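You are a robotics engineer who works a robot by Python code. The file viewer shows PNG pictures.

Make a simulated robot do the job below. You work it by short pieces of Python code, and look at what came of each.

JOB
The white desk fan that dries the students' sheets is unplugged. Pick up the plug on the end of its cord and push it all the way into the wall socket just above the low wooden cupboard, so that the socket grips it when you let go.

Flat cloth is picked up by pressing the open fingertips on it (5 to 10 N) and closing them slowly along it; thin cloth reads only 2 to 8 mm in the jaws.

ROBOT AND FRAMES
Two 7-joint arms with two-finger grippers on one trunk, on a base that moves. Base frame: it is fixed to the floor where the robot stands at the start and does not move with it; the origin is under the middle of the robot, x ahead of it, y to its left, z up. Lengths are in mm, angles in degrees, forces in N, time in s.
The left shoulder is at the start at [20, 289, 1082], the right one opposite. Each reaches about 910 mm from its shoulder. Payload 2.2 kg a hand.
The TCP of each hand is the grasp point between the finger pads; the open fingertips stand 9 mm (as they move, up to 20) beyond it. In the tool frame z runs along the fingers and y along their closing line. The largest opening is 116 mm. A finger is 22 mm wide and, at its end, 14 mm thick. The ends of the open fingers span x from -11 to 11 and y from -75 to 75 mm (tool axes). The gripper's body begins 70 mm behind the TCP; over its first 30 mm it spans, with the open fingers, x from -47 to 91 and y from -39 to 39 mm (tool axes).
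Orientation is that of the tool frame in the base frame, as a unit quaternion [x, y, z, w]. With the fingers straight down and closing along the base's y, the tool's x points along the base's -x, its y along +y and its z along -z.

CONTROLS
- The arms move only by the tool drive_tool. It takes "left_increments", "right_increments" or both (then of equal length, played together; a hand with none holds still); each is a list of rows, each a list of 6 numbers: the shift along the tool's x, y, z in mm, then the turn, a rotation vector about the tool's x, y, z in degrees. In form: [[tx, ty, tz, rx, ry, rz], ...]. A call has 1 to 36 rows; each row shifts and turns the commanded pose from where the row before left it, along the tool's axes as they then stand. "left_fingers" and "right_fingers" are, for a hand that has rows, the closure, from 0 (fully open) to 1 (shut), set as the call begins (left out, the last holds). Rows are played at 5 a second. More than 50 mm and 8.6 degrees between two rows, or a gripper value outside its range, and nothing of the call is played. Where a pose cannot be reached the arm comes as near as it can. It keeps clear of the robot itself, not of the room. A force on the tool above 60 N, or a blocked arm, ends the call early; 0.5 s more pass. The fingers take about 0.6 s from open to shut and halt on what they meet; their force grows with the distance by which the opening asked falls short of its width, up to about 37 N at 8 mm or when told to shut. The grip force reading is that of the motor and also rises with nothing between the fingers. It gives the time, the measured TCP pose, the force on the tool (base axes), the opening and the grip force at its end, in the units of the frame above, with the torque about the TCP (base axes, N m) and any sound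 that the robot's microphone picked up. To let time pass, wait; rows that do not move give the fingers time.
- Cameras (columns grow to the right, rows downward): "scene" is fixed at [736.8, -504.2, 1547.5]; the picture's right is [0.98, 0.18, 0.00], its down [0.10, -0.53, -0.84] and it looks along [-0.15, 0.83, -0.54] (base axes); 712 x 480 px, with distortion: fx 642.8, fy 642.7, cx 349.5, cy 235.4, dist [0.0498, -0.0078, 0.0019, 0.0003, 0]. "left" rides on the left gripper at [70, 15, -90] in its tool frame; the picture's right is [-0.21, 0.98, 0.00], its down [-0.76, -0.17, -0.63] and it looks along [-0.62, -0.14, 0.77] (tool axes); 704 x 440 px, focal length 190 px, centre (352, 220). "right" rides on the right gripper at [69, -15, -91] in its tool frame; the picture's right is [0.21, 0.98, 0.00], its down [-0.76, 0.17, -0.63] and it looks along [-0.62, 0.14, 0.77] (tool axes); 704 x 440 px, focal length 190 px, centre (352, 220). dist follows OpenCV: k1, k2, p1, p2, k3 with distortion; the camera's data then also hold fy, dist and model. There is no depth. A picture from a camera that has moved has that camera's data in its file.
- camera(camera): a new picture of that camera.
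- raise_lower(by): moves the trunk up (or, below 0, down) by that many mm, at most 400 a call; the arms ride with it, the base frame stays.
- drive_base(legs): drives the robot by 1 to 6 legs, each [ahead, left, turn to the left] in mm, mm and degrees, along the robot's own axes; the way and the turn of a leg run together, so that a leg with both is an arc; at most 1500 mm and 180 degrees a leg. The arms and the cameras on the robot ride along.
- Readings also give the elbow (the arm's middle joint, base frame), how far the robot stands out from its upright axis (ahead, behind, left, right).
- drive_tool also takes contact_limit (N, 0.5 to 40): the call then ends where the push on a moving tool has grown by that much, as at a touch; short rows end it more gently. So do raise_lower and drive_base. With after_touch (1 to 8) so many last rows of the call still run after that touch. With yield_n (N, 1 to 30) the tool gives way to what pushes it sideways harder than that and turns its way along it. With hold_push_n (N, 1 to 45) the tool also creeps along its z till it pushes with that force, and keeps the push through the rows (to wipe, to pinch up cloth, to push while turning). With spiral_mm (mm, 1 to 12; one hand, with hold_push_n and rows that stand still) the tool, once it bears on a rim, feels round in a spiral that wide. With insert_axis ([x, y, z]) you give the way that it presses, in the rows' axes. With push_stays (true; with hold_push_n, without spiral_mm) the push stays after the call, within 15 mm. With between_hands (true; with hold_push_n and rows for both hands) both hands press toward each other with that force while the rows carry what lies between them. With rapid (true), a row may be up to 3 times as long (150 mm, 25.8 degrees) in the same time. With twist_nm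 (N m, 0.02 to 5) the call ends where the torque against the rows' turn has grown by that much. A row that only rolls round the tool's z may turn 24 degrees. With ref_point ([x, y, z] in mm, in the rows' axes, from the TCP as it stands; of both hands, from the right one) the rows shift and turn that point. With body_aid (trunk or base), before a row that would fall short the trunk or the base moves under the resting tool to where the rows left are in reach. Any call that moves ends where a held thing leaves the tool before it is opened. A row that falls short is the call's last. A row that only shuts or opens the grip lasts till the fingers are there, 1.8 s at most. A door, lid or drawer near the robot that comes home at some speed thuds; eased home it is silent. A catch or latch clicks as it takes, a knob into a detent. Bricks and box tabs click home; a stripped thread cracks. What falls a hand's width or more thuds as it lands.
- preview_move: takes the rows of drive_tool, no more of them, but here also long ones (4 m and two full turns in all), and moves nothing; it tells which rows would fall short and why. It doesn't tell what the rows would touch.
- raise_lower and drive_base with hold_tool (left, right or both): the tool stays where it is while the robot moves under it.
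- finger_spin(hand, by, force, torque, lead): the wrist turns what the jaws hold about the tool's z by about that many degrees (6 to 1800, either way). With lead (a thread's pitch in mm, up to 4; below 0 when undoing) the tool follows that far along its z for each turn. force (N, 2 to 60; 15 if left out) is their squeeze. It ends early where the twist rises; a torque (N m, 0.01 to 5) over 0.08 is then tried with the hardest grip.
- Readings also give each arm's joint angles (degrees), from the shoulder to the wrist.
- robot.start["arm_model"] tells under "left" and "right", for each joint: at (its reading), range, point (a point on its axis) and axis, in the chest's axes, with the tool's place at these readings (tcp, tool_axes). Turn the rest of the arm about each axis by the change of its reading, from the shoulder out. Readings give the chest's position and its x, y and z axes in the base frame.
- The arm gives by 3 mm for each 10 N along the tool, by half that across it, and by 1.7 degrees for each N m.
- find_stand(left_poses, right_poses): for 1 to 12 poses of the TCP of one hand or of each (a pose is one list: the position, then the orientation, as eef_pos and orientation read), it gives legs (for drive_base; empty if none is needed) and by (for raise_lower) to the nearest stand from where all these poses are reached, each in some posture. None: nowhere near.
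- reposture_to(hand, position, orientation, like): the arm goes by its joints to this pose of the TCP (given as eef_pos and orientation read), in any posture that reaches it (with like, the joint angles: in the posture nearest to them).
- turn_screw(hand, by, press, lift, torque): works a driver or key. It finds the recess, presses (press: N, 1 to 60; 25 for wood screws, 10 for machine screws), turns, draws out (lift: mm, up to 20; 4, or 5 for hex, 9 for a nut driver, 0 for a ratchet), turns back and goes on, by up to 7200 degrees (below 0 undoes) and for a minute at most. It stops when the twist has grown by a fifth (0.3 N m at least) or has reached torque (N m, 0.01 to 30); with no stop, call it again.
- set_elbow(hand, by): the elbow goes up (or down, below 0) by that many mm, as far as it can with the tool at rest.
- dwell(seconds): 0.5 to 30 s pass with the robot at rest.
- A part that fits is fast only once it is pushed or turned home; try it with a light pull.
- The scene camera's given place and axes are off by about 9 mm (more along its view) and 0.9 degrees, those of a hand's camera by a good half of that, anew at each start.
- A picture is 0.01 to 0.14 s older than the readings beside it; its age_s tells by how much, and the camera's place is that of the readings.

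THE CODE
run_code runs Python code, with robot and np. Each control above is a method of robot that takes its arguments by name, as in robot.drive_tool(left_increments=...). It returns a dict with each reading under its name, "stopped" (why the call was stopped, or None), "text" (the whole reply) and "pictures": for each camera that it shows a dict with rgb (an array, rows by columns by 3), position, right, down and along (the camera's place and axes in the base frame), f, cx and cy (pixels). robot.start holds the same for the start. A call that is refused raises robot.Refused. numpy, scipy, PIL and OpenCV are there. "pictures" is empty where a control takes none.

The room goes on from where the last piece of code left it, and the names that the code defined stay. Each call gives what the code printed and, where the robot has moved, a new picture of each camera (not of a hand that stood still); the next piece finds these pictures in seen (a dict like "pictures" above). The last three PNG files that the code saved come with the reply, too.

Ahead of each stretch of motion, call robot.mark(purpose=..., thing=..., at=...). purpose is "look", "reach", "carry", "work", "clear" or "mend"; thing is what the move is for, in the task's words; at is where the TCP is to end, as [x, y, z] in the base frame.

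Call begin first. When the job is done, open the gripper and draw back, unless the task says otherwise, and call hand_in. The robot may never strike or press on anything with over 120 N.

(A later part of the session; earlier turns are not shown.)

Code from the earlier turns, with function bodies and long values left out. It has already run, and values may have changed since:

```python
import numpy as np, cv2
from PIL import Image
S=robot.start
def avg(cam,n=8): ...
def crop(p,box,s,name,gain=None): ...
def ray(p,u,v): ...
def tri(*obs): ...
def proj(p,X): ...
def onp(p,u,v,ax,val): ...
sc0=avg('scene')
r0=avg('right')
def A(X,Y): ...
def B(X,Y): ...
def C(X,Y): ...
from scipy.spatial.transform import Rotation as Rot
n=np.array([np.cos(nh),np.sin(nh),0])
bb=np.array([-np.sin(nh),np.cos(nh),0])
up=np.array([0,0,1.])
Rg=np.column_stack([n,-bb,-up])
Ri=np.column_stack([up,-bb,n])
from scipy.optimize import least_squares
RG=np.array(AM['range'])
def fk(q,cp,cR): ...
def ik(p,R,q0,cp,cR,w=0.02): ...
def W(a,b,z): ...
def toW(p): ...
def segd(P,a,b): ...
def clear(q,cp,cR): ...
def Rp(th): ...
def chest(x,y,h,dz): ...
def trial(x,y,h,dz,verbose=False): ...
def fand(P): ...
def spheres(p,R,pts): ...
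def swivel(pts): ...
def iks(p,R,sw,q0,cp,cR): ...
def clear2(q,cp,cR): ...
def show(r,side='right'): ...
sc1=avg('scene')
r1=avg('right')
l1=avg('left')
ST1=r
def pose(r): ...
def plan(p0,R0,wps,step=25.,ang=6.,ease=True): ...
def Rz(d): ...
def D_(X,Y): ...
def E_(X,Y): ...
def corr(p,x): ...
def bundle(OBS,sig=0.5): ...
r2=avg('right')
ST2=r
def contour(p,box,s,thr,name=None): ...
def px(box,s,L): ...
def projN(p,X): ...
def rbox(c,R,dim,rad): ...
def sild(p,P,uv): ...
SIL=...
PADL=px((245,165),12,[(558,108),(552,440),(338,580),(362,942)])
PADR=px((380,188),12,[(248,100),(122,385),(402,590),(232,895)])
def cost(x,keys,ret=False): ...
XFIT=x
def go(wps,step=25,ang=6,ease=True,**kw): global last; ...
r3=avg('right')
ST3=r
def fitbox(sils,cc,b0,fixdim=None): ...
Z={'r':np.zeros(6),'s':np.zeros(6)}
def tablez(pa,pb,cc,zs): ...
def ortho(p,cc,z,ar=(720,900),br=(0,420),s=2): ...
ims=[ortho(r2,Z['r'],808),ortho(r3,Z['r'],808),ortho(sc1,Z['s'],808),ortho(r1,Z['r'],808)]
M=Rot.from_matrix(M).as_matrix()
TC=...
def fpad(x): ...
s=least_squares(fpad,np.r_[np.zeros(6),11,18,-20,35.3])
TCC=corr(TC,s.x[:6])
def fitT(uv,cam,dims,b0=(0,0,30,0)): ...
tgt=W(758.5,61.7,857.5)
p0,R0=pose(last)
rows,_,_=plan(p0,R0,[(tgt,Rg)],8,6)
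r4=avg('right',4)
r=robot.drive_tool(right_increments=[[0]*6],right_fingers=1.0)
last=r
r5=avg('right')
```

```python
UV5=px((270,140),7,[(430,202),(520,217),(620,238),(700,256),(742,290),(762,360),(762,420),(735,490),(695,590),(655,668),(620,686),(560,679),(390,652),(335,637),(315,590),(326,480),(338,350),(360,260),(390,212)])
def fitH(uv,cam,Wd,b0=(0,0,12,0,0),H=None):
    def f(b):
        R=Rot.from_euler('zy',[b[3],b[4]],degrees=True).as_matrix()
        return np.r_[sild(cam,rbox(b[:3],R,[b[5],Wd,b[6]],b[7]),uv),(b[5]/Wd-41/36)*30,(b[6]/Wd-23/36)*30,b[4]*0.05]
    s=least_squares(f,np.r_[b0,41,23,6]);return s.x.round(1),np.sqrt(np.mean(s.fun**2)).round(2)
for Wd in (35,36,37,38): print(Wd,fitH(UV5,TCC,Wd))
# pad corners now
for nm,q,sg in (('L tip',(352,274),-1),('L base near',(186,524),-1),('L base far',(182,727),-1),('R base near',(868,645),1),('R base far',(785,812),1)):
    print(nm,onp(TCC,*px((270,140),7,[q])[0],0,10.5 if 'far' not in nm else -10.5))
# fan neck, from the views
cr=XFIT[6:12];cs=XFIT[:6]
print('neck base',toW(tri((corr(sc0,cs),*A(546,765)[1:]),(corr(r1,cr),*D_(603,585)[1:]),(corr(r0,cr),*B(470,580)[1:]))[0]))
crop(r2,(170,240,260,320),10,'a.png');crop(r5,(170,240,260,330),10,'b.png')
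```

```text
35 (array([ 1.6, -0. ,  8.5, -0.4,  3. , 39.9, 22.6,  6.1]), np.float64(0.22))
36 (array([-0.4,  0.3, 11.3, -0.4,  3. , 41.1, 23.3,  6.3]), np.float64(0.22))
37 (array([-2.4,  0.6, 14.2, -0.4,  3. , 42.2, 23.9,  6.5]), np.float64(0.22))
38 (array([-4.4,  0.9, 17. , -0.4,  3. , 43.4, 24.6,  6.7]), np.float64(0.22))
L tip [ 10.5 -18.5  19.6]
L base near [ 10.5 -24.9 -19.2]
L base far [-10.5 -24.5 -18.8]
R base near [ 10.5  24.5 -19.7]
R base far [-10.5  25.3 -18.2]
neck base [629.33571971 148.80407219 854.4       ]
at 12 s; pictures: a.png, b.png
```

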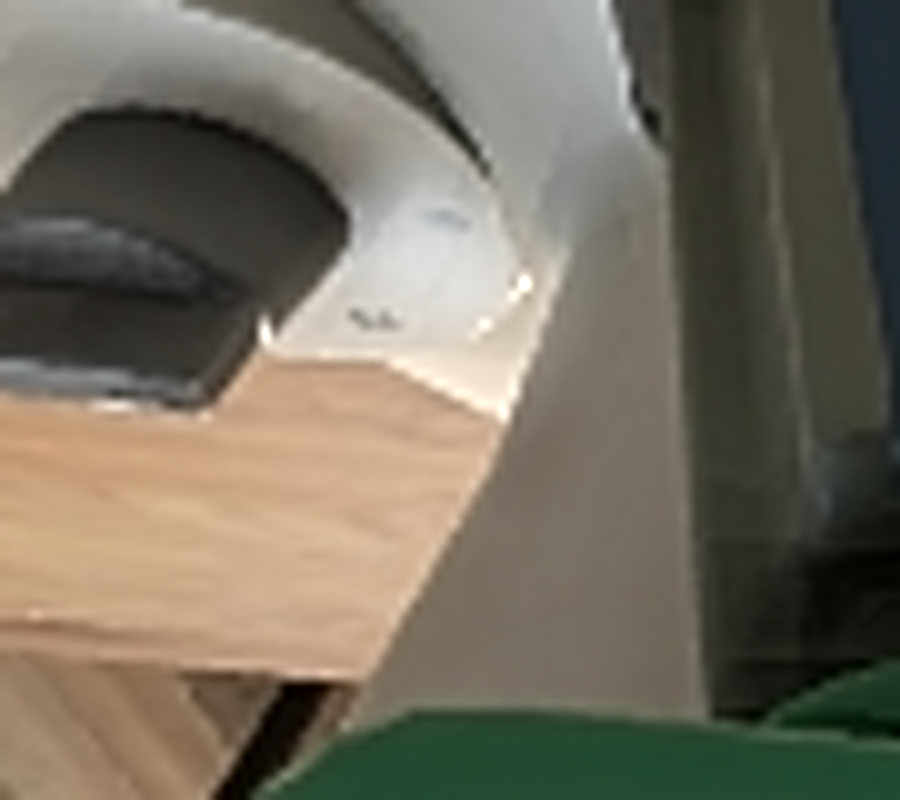

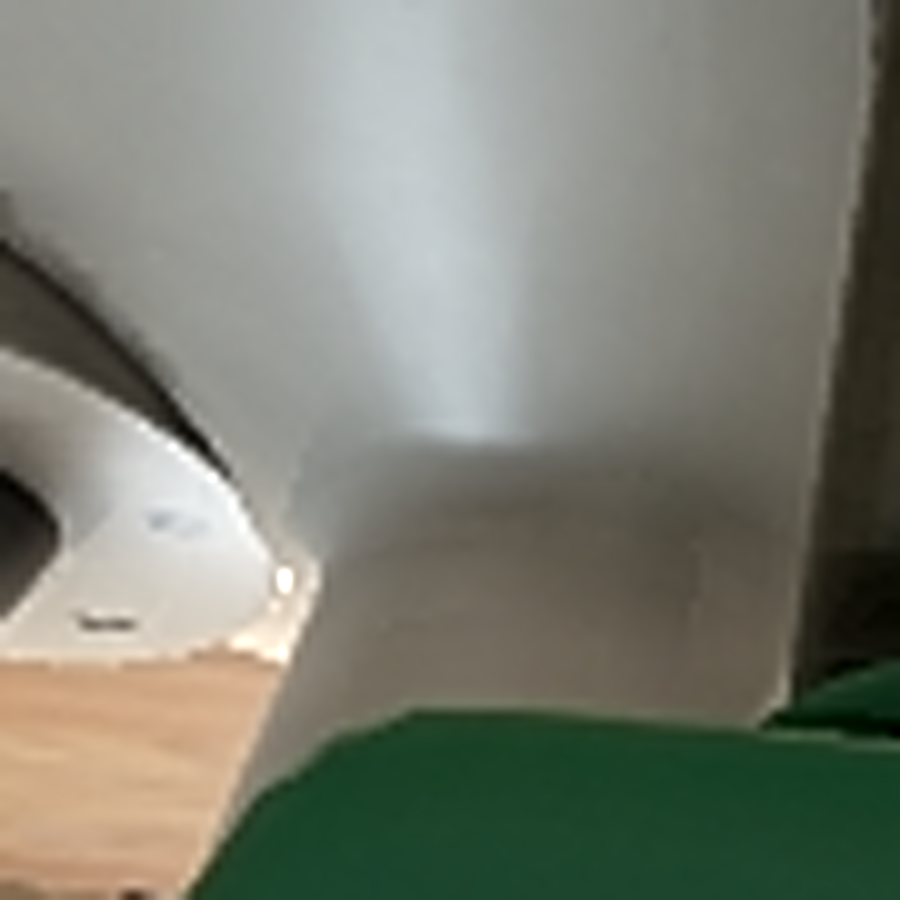

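```python
crop(r0,(430,185,510,265),12,'a.png');crop(l1,(35,140,235,260),7,'b.png')
def ona(p,u,v,a):
    o,d=ray(p,u,v);return toW(o+d*(a-o@n)/(d@n)).round()
cl=XFIT[12:18]
print('r0 neck near edge',[ona(corr(r0,cr),*B(*q)[1:],630) for q in [(440,598),(480,640),(505,682),(485,700)]])
print('r0 neck far edge',[ona(corr(r0,cr),*B(*q)[1:],630) for q in [(505,560),(540,625),(585,675)]])
print('l1 neck near edge',[ona(corr(l1,cl),*E_(*q)[1:],630) for q in [(735,465),(700,498),(668,522),(500,533),(455,556)]])
print('l1 motor',[ona(corr(l1,cl),*E_(*q)[1:],630) for q in [(440,556),(350,525),(250,511),(170,537),(100,585),(88,630),(110,665),(200,720),(310,768)]])
print('r2 neck far edge',[ona(corr(r2,cr),*px((170,240),10,[q])[0],630) for q in [(565,260),(490,470),(370,680)]])
print('r5 neck near edge',[ona(corr(r5,cr),*px((170,240),10,[q])[0],630) for q in [(785,700),(760,725)]])
print('r1 motor rear',[toW(onp(corr(r1,cr),*D_(*q)[1:],2,1085)).round() for q in [(520,613),(430,630),(340,715),(320,790),(600,655),(700,810)]])
```

```text
r0 neck near edge [array([630., 116., 886.]), array([630., 124., 929.]), array([630., 121., 968.]), array([630., 100., 986.])]
r0 neck far edge [array([630., 192., 826.]), array([630., 177., 906.]), array([630., 180., 954.])]
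l1 neck near edge [array([630., 130., 836.]), array([630., 134., 884.]), array([630., 134., 917.]), array([630.,  91., 986.]), array([ 630.,   89., 1012.])]
l1 motor [array([ 630.,   86., 1016.]), array([ 630.,   53., 1022.]), array([ 630.,   29., 1039.]), array([ 630.,   26., 1068.]), array([ 630.,   33., 1100.]), array([ 630.,   46., 1119.]), array([ 630.,   61., 1129.]), array([ 630.,   94., 1138.]), array([ 630.,  131., 1141.])]
r2 neck far edge [array([630., 176., 854.]), array([630., 170., 881.]), array([630., 170., 904.])]
r5 neck near edge [array([630., 131., 862.]), array([630., 132., 864.])]
r1 motor rear [array([ 597.,   28., 1085.]), array([ 621.,   23., 1085.]), array([ 657.,   37., 1085.]), array([ 678.,   59., 1085.]), array([ 583.,   47., 1085.]), array([ 578.,  110., 1085.])]
at 12 s; pictures: a.png, b.png
```

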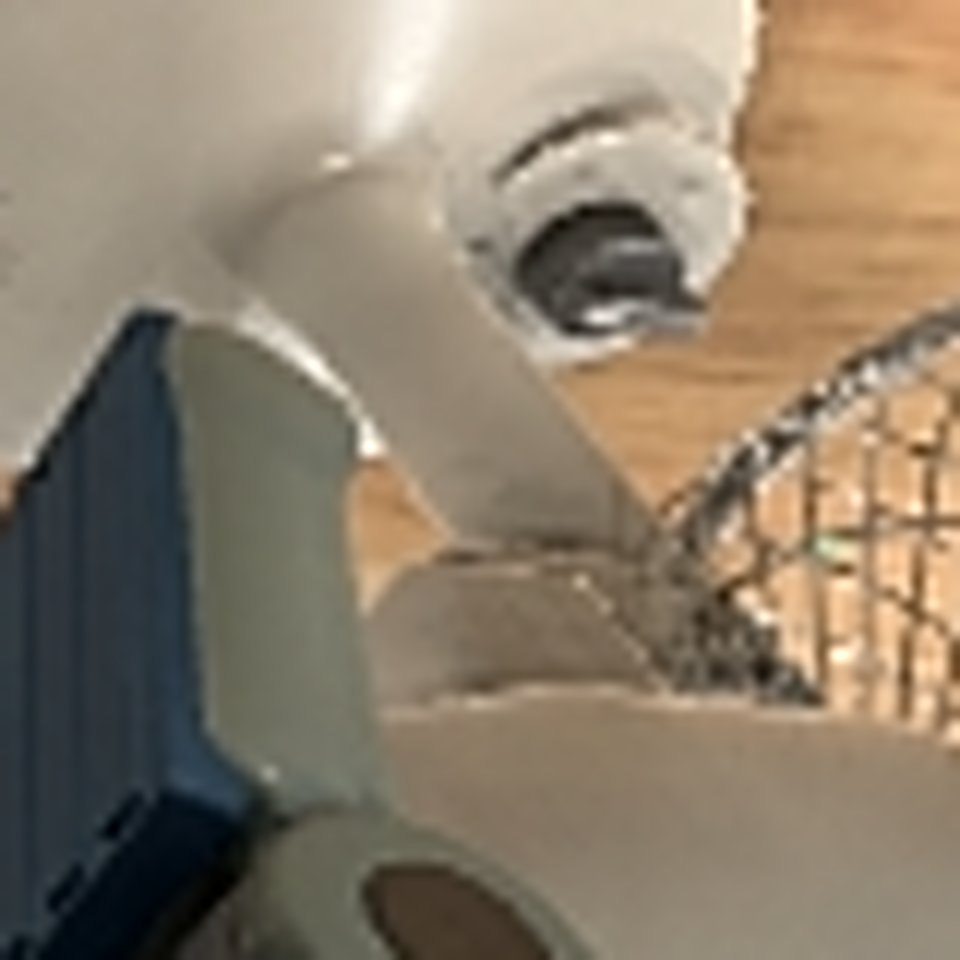

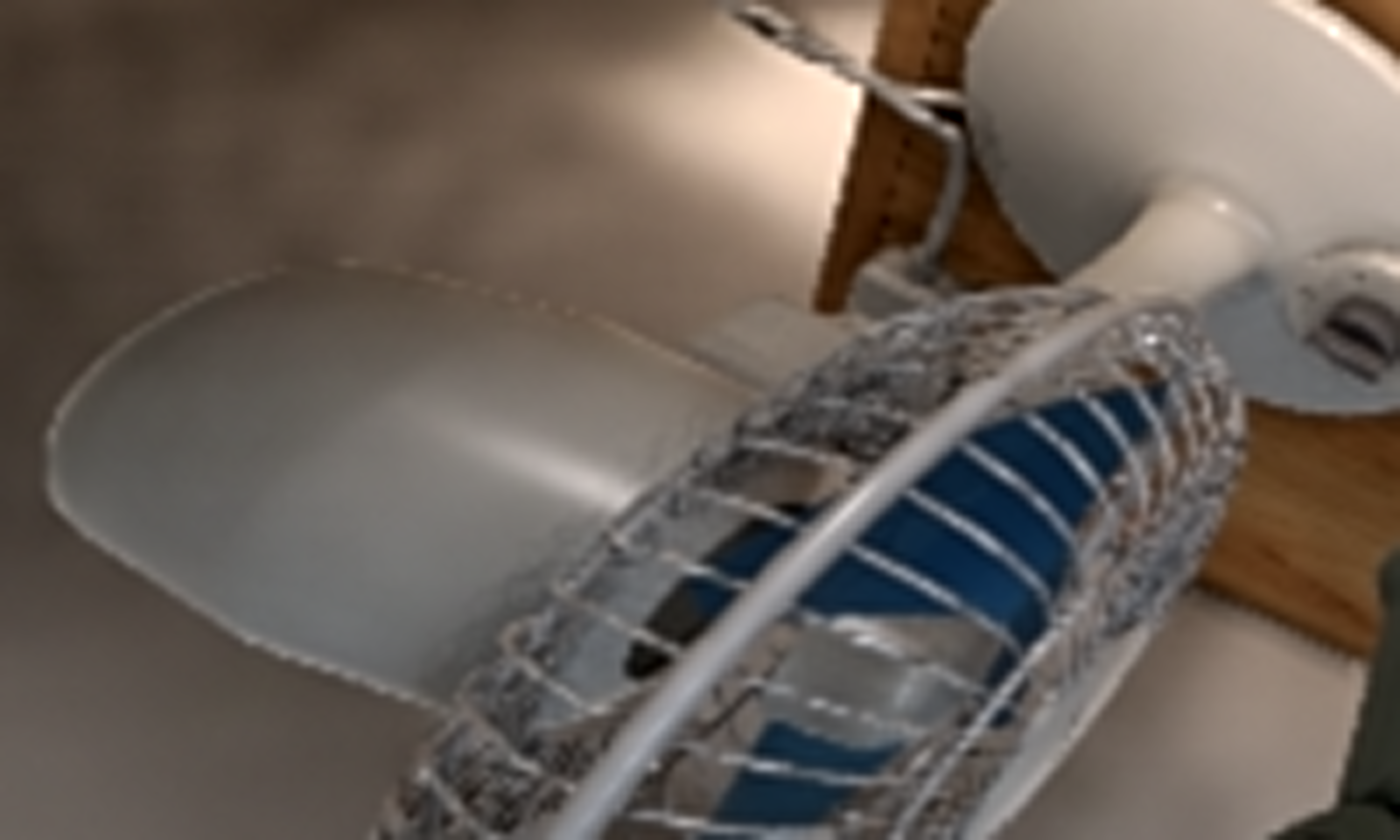

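```python
def fand(P):
    w=toW(P)
    d1=segd(w,np.array([630,78,1078.]),np.array([626,140,1085.]))-60
    d2=segd(w,np.array([630,150,850.]),np.array([630,149,975.]))-22
    d4=segd(w,np.array([630,115,1000.]),np.array([630,140,1000.]))-25
    r=np.hypot(w[:,0]-618,w[:,2]-1100);d3=np.hypot(np.maximum(r-142,0),np.maximum(abs(w[:,1]-215)-50,0))
    return np.min([d1,d2,d3,d4],0)
def armclear(q,cp,cR):
    p,R,pts=fk(q,cp,cR);w=pts[5];f=pts[5]-pts[4];f/=np.linalg.norm(f)
    j=np.cross(f,R[:,2]);j/=np.linalg.norm(j);k=np.cross(j,f)
    t=np.linspace(0,2*np.pi,24)[:,None]
    Wp=np.vstack([w+s*j+39*(np.cos(t)*f+np.sin(t)*k) for s in(-42,0,42)]+[w+55*j,w-55*j])
    F=np.array([w-f*l for l in np.linspace(40,330,15)])
    G=np.array([p+R@[0,0,z] for z in(-175,-145,-115,-95)])
    return round(fand(Wp).min()),round((fand(F)-55).min()),round((fand(G)-47).min()),round(np.degrees(np.arcsin(-f[2]))),round(893-toW(pts[3])[0]-75)
cp0=np.array(last['chest position']);cR0=Rot.from_matrix(np.array(last['chest axes']).T).as_matrix()
qn=np.array(last['right_joint angles']);print(fk(qn,cp0,cR0)[0],swivel(fk(qn,cp0,cR0)[2]),armclear(qn,cp0,cR0))
for dz in (0,-100,-160,-220):
    cp=cp0+[0,0,dz];print(dz)
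    for nm,P_,R_,q in (('lift',W(785,20,895),Rp(10),[115,18,36,70,-46,-61,-97]),('pre',W(845,61.5,923),Rp(90),[113,0,19,84,-123,-78,-27]),('in',W(872,61.5,923),Rp(90),[113,0,19,84,-123,-78,-27])):
        q=np.array(q,float)
        for sw in (10,25,40,55):
            q,e=iks(P_,R_,sw,q,cp,cR0);print('  ',nm,sw,q.round(),round(e),armclear(q,cp,cR0),np.minimum(q-RG[:,0],RG[:,1]-q).min().round())
```

```text
[748.64022767 128.29177263 861.2066895 ] 39.24390794846468 (15, 21, 29, 29, 119)
0
   lift 10 [ 130.    5.    9.   81.  -26.  -47. -106.] 0 (20, 29, 31, 40, 192) 28.0
   lift 25 [128.  14.  21.  81. -44. -52. -96.] 0 (24, 35, 31, 36, 149) 37.0
   lift 40 [123.  22.  34.  81. -59. -60. -88.] 0 (20, 40, 31, 30, 112) 45.0
   lift 55 [116.  29.  49.  81. -72. -69. -83.] 0 (19, 43, 31, 21, 81) 46.0
   pre 10 [ 112.   -7.   13.   79. -116.  -85.  -33.] 0 (10, -16, 28, 56, 225) 16.0
   pre 25 [ 109.    2.   25.   79. -127.  -93.  -38.] 0 (9, -5, 28, 51, 181) 22.0
   pre 40 [ 104.   10.   37.   79. -139. -100.  -45.] 0 (9, 9, 28, 44, 143) 15.0
   pre 55 [  97.   16.   50.   79. -152. -106.  -54.] 0 (10, 22, 28, 35, 114) 9.0
   in 10 [ 111.   -5.   12.   76. -117.  -82.  -35.] 0 (16, -11, 42, 55, 212) 18.0
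   in 25 [ 108.    4.   24.   76. -129.  -91.  -40.] 0 (15, 3, 42, 50, 170) 24.0
   in 40 [ 103.   11.   37.   76. -141.  -97.  -47.] 0 (16, 18, 42, 43, 135) 18.0
   in 55 [  97.   18.   50.   76. -154. -103.  -55.] 0 (17, 30, 42, 34, 108) 10.0
-100
   lift 10 [ 138.    5.    9.   78.  -22.  -58. -111.] 0 (19, 28, 31, 28, 212) 28.0
   lift 25 [ 136.   13.   22.   78.  -38.  -62. -101.] 0 (22, 33, 31, 25, 169) 34.0
   lift 40 [131.  21.  35.  78. -53. -69. -94.] 0 (23, 38, 31, 20, 130) 39.0
   lift 55 [125.  28.  50.  78. -65. -78. -88.] 0 (20, 41, 31, 12, 98) 37.0
   pre 10 [ 124.   -5.   15.   85. -114.  -83.  -40.] 0 (9, -2, 28, 49, 234) 18.0
   pre 25 [ 121.    4.   27.   85. -124.  -92.  -45.] 0 (9, 7, 28, 45, 186) 23.0
   pre 40 [ 115.   12.   39.   85. -136. -100.  -52.] 0 (10, 19, 28, 37, 144) 15.0
   pre 55 [ 108.   19.   52.   85. -148. -107.  -60.] 0 (12, 26, 28, 28, 110) 8.0
   in 10 [ 123.   -3.   14.   82. -115.  -81.  -41.] 0 (16, 1, 42, 48, 222) 20.0
   in 25 [ 120.    6.   26.   82. -126.  -89.  -47.] 0 (16, 14, 42, 43, 176) 26.0
   in 40 [ 114.   14.   38.   82. -137.  -97.  -53.] 0 (17, 26, 42, 36, 136) 18.0
   in 55 [ 107.   20.   52.   82. -150. -103.  -62.] 0 (19, 34, 42, 28, 104) 12.0
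-160
   lift 10 [ 142.    4.   10.   73.  -20.  -65. -113.] 0 (19, 26, 31, 20, 222) 27.0
   lift 25 [ 140.   13.   22.   73.  -35.  -70. -104.] 0 (21, 32, 31, 18, 182) 30.0
   lift 40 [135.  20.  36.  73. -49. -76. -97.] 0 (24, 36, 31, 13, 144) 35.0
   lift 55 [129.  27.  51.  73. -62. -84. -92.] 0 (22, 40, 31, 6, 111) 31.0
   pre 10 [ 130.   -4.   17.   86. -112.  -81.  -46.] 0 (9, 8, 28, 44, 242) 19.0
   pre 25 [ 127.    5.   28.   86. -123.  -91.  -51.] 0 (10, 16, 28, 39, 193) 24.0
   pre 40 [ 121.   13.   40.   86. -134.  -99.  -57.] 0 (11, 24, 28, 32, 149) 16.0
   pre 55 [ 114.   20.   54.   86. -146. -106.  -65.] 0 (14, 29, 28, 24, 114) 9.0
   in 10 [ 129.   -3.   15.   83. -114.  -79.  -47.] 0 (16, 10, 42, 42, 230) 20.0
   in 25 [ 126.    6.   27.   83. -124.  -88.  -52.] 0 (16, 21, 42, 38, 183) 27.0
   in 40 [ 120.   14.   39.   83. -135.  -96.  -58.] 0 (18, 31, 42, 31, 141) 19.0
   in 55 [ 113.   21.   53.   83. -148. -102.  -66.] 0 (21, 37, 42, 23, 108) 13.0
-220
   lift 10 [ 144.    4.   10.   67.  -19.  -74. -116.] 0 (19, 25, 31, 12, 230) 26.0
   lift 25 [ 142.   12.   23.   67.  -33.  -78. -108.] 0 (20, 30, 31, 9, 193) 28.0
   lift 40 [ 138.   19.   37.   67.  -46.  -83. -101.] 0 (22, 34, 31, 5, 158) 32.0
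   lift 55 [132.  24.  52.  67. -59. -90. -96.] 0 (24, 37, 31, -1, 126) 25.0
   pre 10 [ 136.   -3.   18.   85. -110.  -80.  -52.] 0 (10, 18, 28, 37, 251) 20.0
   pre 25 [ 132.    6.   29.   85. -121.  -89.  -57.] 0 (11, 23, 28, 33, 201) 26.0
   pre 40 [ 127.   14.   42.   85. -132.  -98.  -63.] 0 (12, 27, 28, 27, 157) 17.0
   pre 55 [ 119.   20.   55.   85. -144. -105.  -71.] 0 (16, 32, 28, 19, 120) 10.0
   in 10 [ 135.   -2.   16.   82. -112.  -77.  -53.] 0 (17, 20, 42, 36, 239) 21.0
   in 25 [ 131.    7.   28.   82. -122.  -86.  -58.] 0 (18, 28, 42, 32, 192) 29.0
   in 40 [ 126.   15.   40.   82. -133.  -94.  -64.] 0 (20, 34, 42, 26, 149) 21.0
   in 55 [ 118.   21.   54.   82. -145. -101.  -72.] 0 (23, 39, 42, 18, 115) 14.0
at 12 s; pictures: none, as the robot has not moved
```

```python
p0,R0=pose(last)
wps=[(W(764,52,882),Rp(1)),(W(790,-15,905),Rp(16)),(W(818,-40,917),Rp(52)),(W(835,-15,923),Rp(90))]
rows,pp,RR=plan(p0,R0,wps,18,5.5);print(len(rows))
for sw in (15,40):
    q=qn.copy();out=[]
    for P_,R_ in zip(pp,RR):
        q,e=iks(P_,R_,sw,q,cp0,cR0);out.append([*armclear(q,cp0,cR0)[:3],np.minimum(q-RG[:,0],RG[:,1]-q).min().round(),round(np.linalg.norm(P_+R_@[-35,0,11]-W(642,36,815))),round(893-(P_+R_@[91,0,-70])@n)])
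    print(sw,np.array(out).astype(int).T)
print(robot.preview_move(right_increments=rows)['text'])
```

```text
22
15 [[ 19  18  20  17  16  21  25  25  20  22  29  26  12   7  11  20  24  30
   39  45  51  57  65]
 [ 12  15  19  21  25  32  40  46  44  41  37  34  31  28  26  24  25  26
   28  30  32  33  33]
 [ 31  28  28  26  25  28  34  38  36  33  30  29  30  31  33  37  41  46
   51  57  63  70  76]
 [ 28  29  29  29  30  31  32  32  32  32  31  31  30  29  29  28  27  26
   26  25  24  24  23]
 [ 91  97 103 108 114 122 133 143 151 160 168 176 183 189 195 200 205 209
  212 215 218 220 223]
 [ 43  42  40  39  38  37  35  35  38  42  48  55  62  70  78  86  94 101
  107 113 118 123 128]]
40 [[ 16  16  18  18  21  19  21  24  24  27  29  25  14   8  10  17  26  30
   36  44  53  62  69]
 [ 20  23  27  29  33  40  49  55  53  49  46  42  39  36  34  33  34  35
   38  41  45  50  54]
 [ 31  28  28  26  25  28  34  38  36  33  30  29  30  31  33  37  41  46
   51  57  63  70  76]
 [ 41  41  42  42  44  45  44  42  41  41  41  41  40  39  36  32  28  23
   20  16  13  10   8]
 [ 91  97 103 108 114 122 133 143 151 160 168 176 183 189 195 200 205 209
  212 215 218 220 223]
 [ 43  42  40  39  38  37  35  35  38  42  48  55  62  70  78  86  94 101
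  107 113 118 123 128]]
every row is in reach
at 12 s; pictures: scene
```

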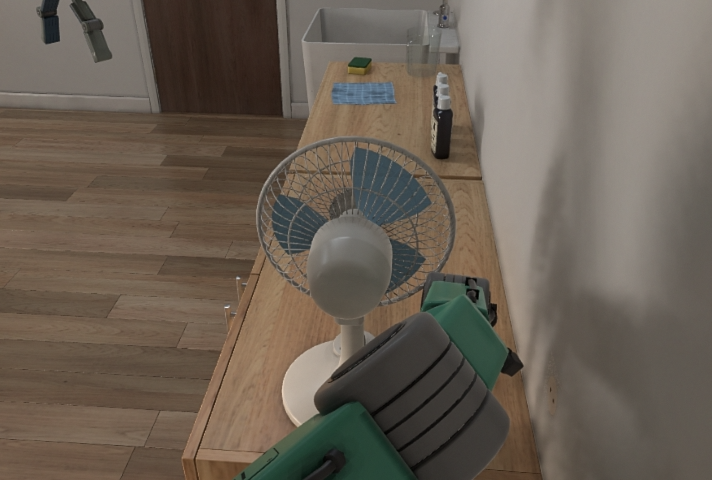

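```python
wps=[(W(766,52,882),Rp(0.5)),(W(795,-25,898),Rp(14)),(W(825,-62,905),Rp(50)),(W(835,-20,923),Rp(90))]
rows,pp,RR=plan(p0,R0,wps,18,5.5);print(len(rows))
q=qn.copy();out=[]
for P_,R_ in zip(pp,RR):
    q,e=iks(P_,R_,30,q,cp0,cR0);out.append([*armclear(q,cp0,cR0)[:3],np.minimum(q-RG[:,0],RG[:,1]-q).min().round(),round(np.linalg.norm(P_+R_@[-35,0,11]-W(642,36,815))),round(893-(P_+R_@[91,0,-70])@n)])
out=np.array(out).astype(int).T;print(out)
pv=robot.preview_move(right_increments=rows)['text'];print(pv)
if pv.startswith('every') and out[0].min()>=14:
    robot.mark(purpose='carry',thing='plug',at=[float(x) for x in wps[-1][0]])
    r=robot.drive_tool(right_increments=rows);last=r;show(r)
    r6=avg('right');r6['name']='r';sc6=avg('scene');sc6['name']='s';ST6=r
    crop(r6,(170,60,430,300),5,'a.png');crop(sc6,(400,330,600,480),6,'b.png')
```

```text
23
[[ 17  18  21  22  23  30  31  35  38  39  46  49  42  35  33  36  42  46
   48  52  58  63  66  69]
 [ 17  21  27  30  34  41  50  60  65  63  62  61  59  58  55  53  51  49
   49  49  49  50  50  49]
 [ 31  30  31  31  32  35  42  49  53  52  52  53  54  56  57  58  60  62
   64  67  70  72  75  79]
 [ 36  36  37  38  39  40  41  40  38  37  36  36  37  37  36  35  35  34
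   30  26  22  19  16  13]
 [ 91  98 105 109 114 121 131 142 151 161 171 181 190 198 203 207 210 213
  215 217 219 221 222 224]
 [ 43  41  38  36  34  32  30  28  27  30  35  40  46  54  63  72  82  90
   98 105 112 117 123 128]]
every row is in reach
stopped: None
  clock 17.4
  right_eef_pos [830.3, 55.9, 923.8]
  right_orientation [0.707, 0.031, 0.706, -0.033]
  right_wrist_force [-1.9, 0.4, -0.5]
  right_moment [0.03, 0.12, 0.03]
  right_width 34.5
  right_gripper_force 36.8
  right_joint angles [119.7, -10.9, 4.9, 99.9, -112.2, -81.5, -17.0]
  right_elbow [571.5, -98.5, 1231.4]
  robot x, y, heading [212.2, -283.9, 59.5]
  chest position [212.5, -280.7, 1081.9]
  trunk travel left (down, up) [-225.0, 265.0]
  wall frame [831.9 -21.  923.8]
at 17 s; pictures: scene, right, a.png, b.png
```

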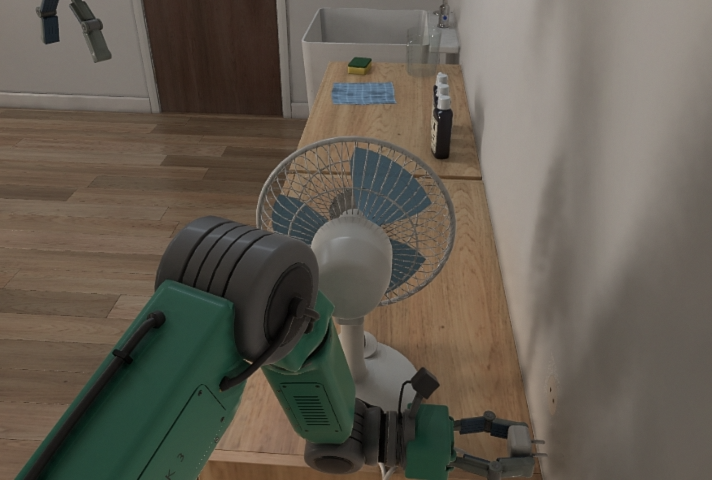

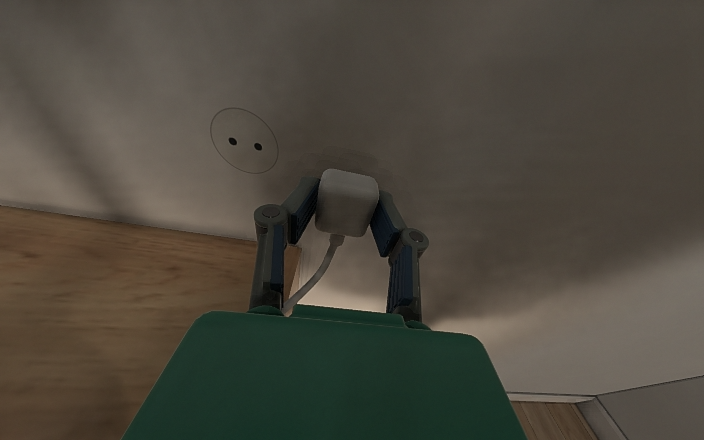

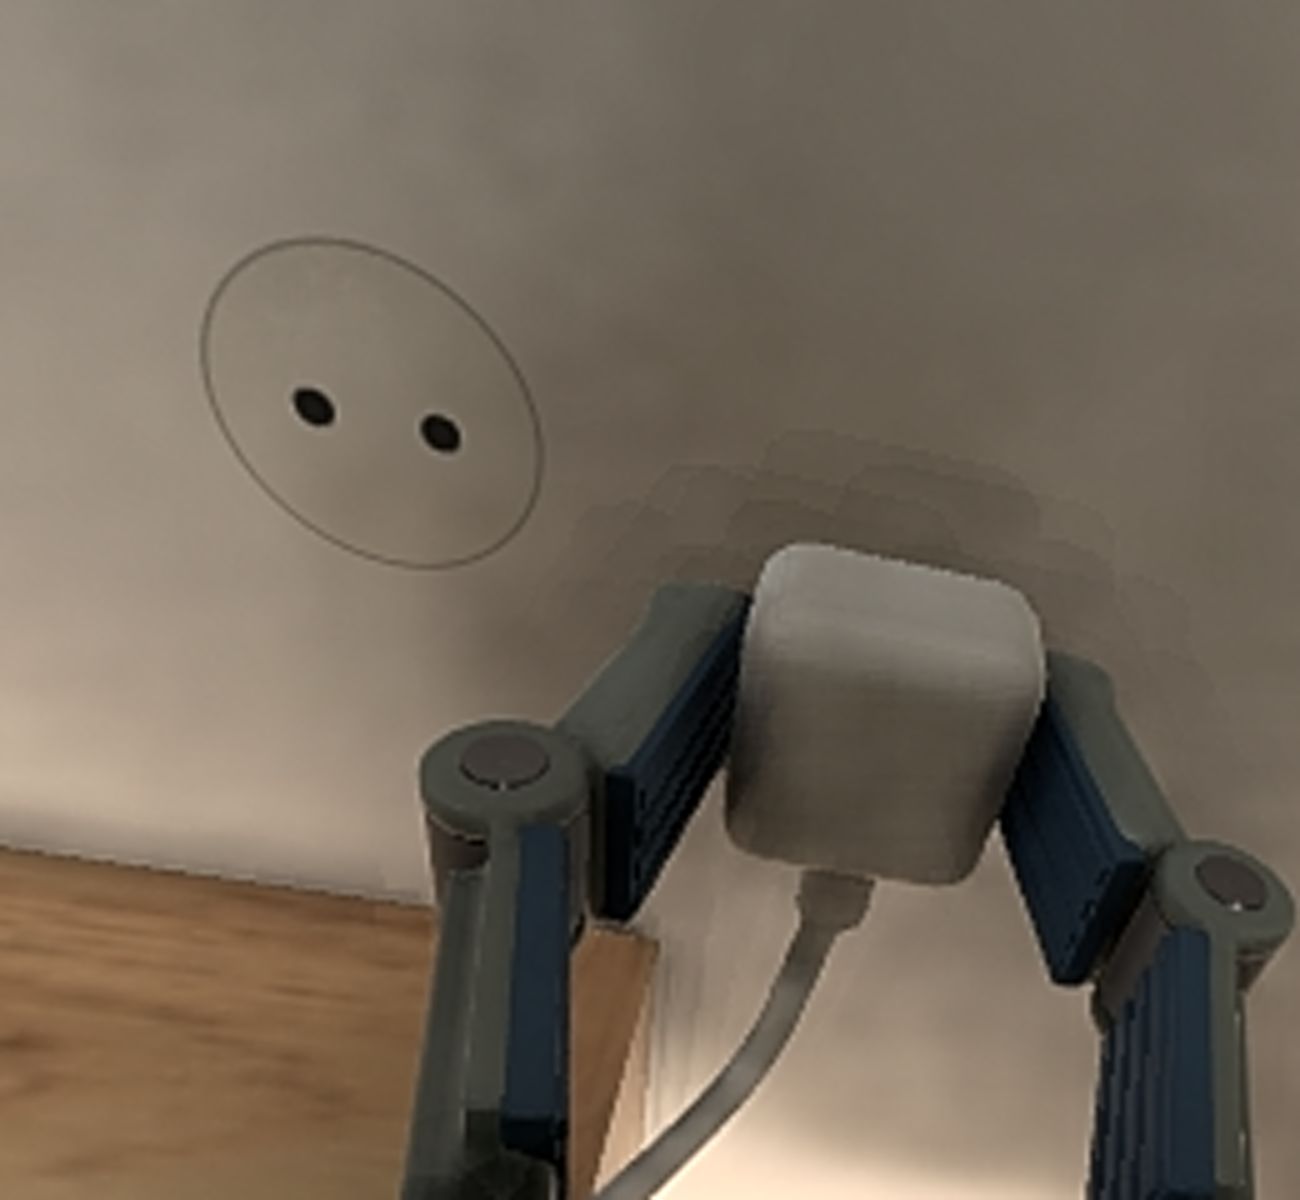

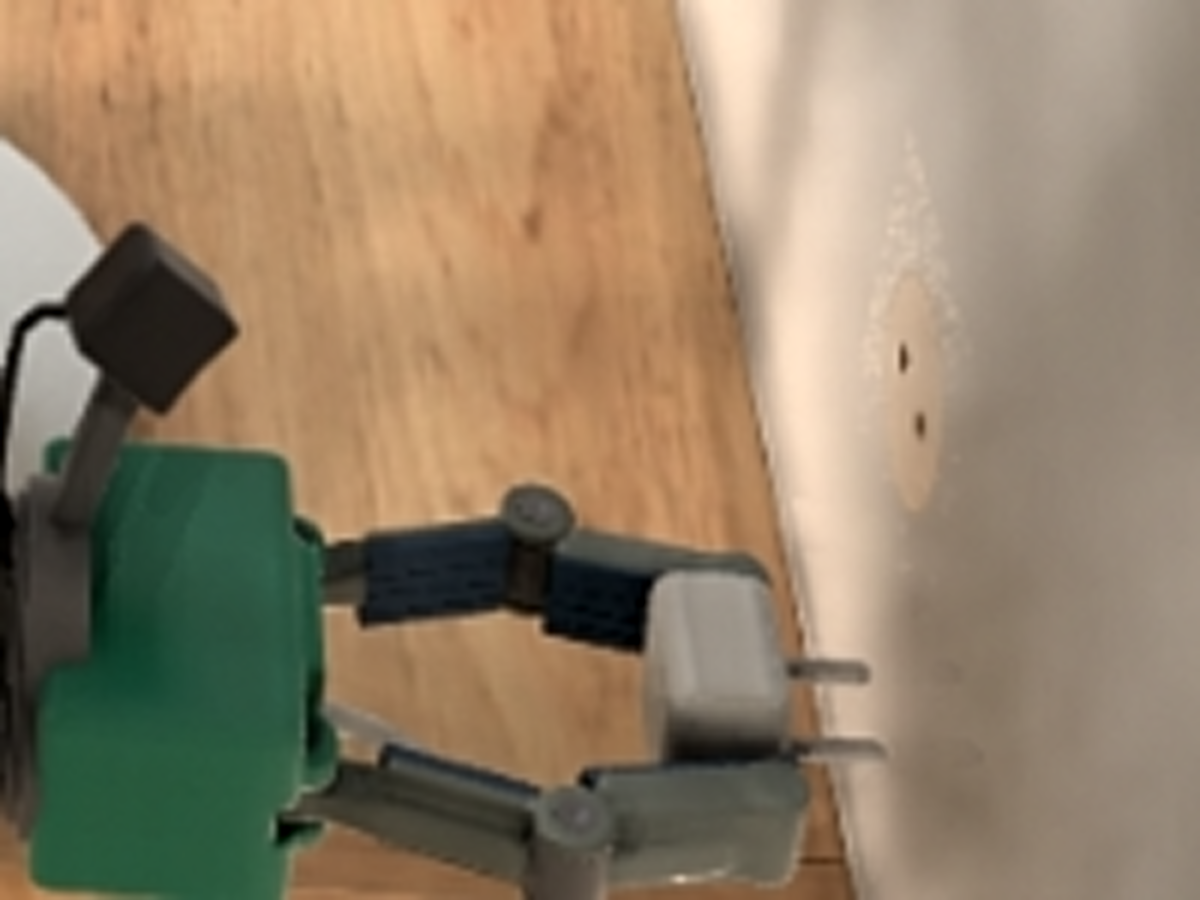

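```python
crop(sc6,(495,410,560,480),16,'a.png');crop(r6,(200,98,290,184),12,'b.png');crop(r6,(295,155,405,260),10,'c.png')
cp6=np.array(last['chest position']);cR6=Rot.from_matrix(np.array(last['chest axes']).T).as_matrix();q6=np.array(last['right_joint angles'])
print(swivel(fk(q6,cp6,cR6)[2]),armclear(q6,cp6,cR6))
for dz in (-150,-200):
    for P_ in (W(832,-21,923),W(845,61.5,923)):
        q=q6.copy()
        for sw in (-5,10,25,40,50):
            q,e=iks(P_,Ri,sw,q,cp6+[0,0,dz],cR6);print(dz,sw,q.round(),armclear(q,cp6+[0,0,dz],cR6),fk(q,cp6+[0,0,dz],cR6)[2][3].round())
```

```text
-1.1432982906395914 (66, 29, 78, 71, 256)
-150 -5 [ 140.  -11.    6.  105. -108.  -73.  -30.] (70, 51, 79, 56, 300) [ 534. -156. 1185.]
-150 10 [ 138.   -0.   15.  105. -116.  -85.  -34.] (72, 55, 79, 55, 239) [ 598. -178. 1182.]
-150 25 [ 134.   11.   25.  105. -124.  -95.  -41.] (72, 61, 79, 49, 180) [ 659. -199. 1162.]
-150 40 [ 128.   21.   36.  105. -134. -105.  -48.] (70, 67, 79, 40, 129) [ 712. -218. 1126.]
-150 50 [ 122.   26.   45.  105. -142. -110.  -55.] (69, 71, 79, 33, 100) [ 742. -229. 1094.]
-150 -5 [ 131.  -14.    5.   86. -103.  -72.  -41.] (9, 2, 28, 46, 293) [ 538. -121. 1141.]
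-150 10 [ 129.   -4.   16.   86. -113.  -82.  -44.] (9, 6, 28, 45, 241) [ 592. -137. 1139.]
-150 25 [ 126.    5.   28.   86. -123.  -91.  -49.] (10, 14, 28, 41, 192) [ 643. -152. 1122.]
-150 40 [ 120.   13.   40.   86. -134.  -99.  -56.] (11, 23, 28, 34, 148) [ 688. -166. 1092.]
-150 50 [ 115.   18.   49.   86. -142. -104.  -61.] (13, 27, 28, 28, 124) [ 713. -174. 1066.]
-200 -5 [ 146.  -10.    6.  105. -107.  -71.  -36.] (72, 58, 79, 50, 311) [ 526. -182. 1161.]
-200 10 [ 144.    1.   16.  105. -114.  -83.  -40.] (72, 61, 79, 49, 250) [ 589. -203. 1158.]
-200 25 [ 139.   12.   26.  105. -123.  -93.  -46.] (71, 65, 79, 44, 191) [ 651. -222. 1138.]
-200 40 [ 133.   21.   37.  105. -132. -103.  -54.] (69, 70, 79, 35, 138) [ 705. -238. 1102.]
-200 50 [ 128.   27.   46.  105. -140. -109.  -60.] (69, 74, 79, 29, 108) [ 736. -246. 1070.]
-200 -5 [ 136.  -13.    6.   85. -101.  -70.  -47.] (9, 12, 28, 40, 300) [ 533. -139. 1117.]
-200 10 [ 134.   -3.   17.   85. -111.  -80.  -50.] (9, 14, 28, 40, 249) [ 586. -155. 1114.]
-200 25 [ 130.    6.   29.   85. -122.  -90.  -54.] (11, 21, 28, 36, 199) [ 637. -169. 1097.]
-200 40 [ 125.   14.   41.   85. -133.  -98.  -61.] (12, 26, 28, 29, 154) [ 683. -180. 1068.]
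-200 50 [ 120.   18.   50.   85. -141. -103.  -66.] (14, 29, 28, 24, 129) [ 709. -186. 1041.]
at 17 s; pictures: a.png, b.png, c.png
```

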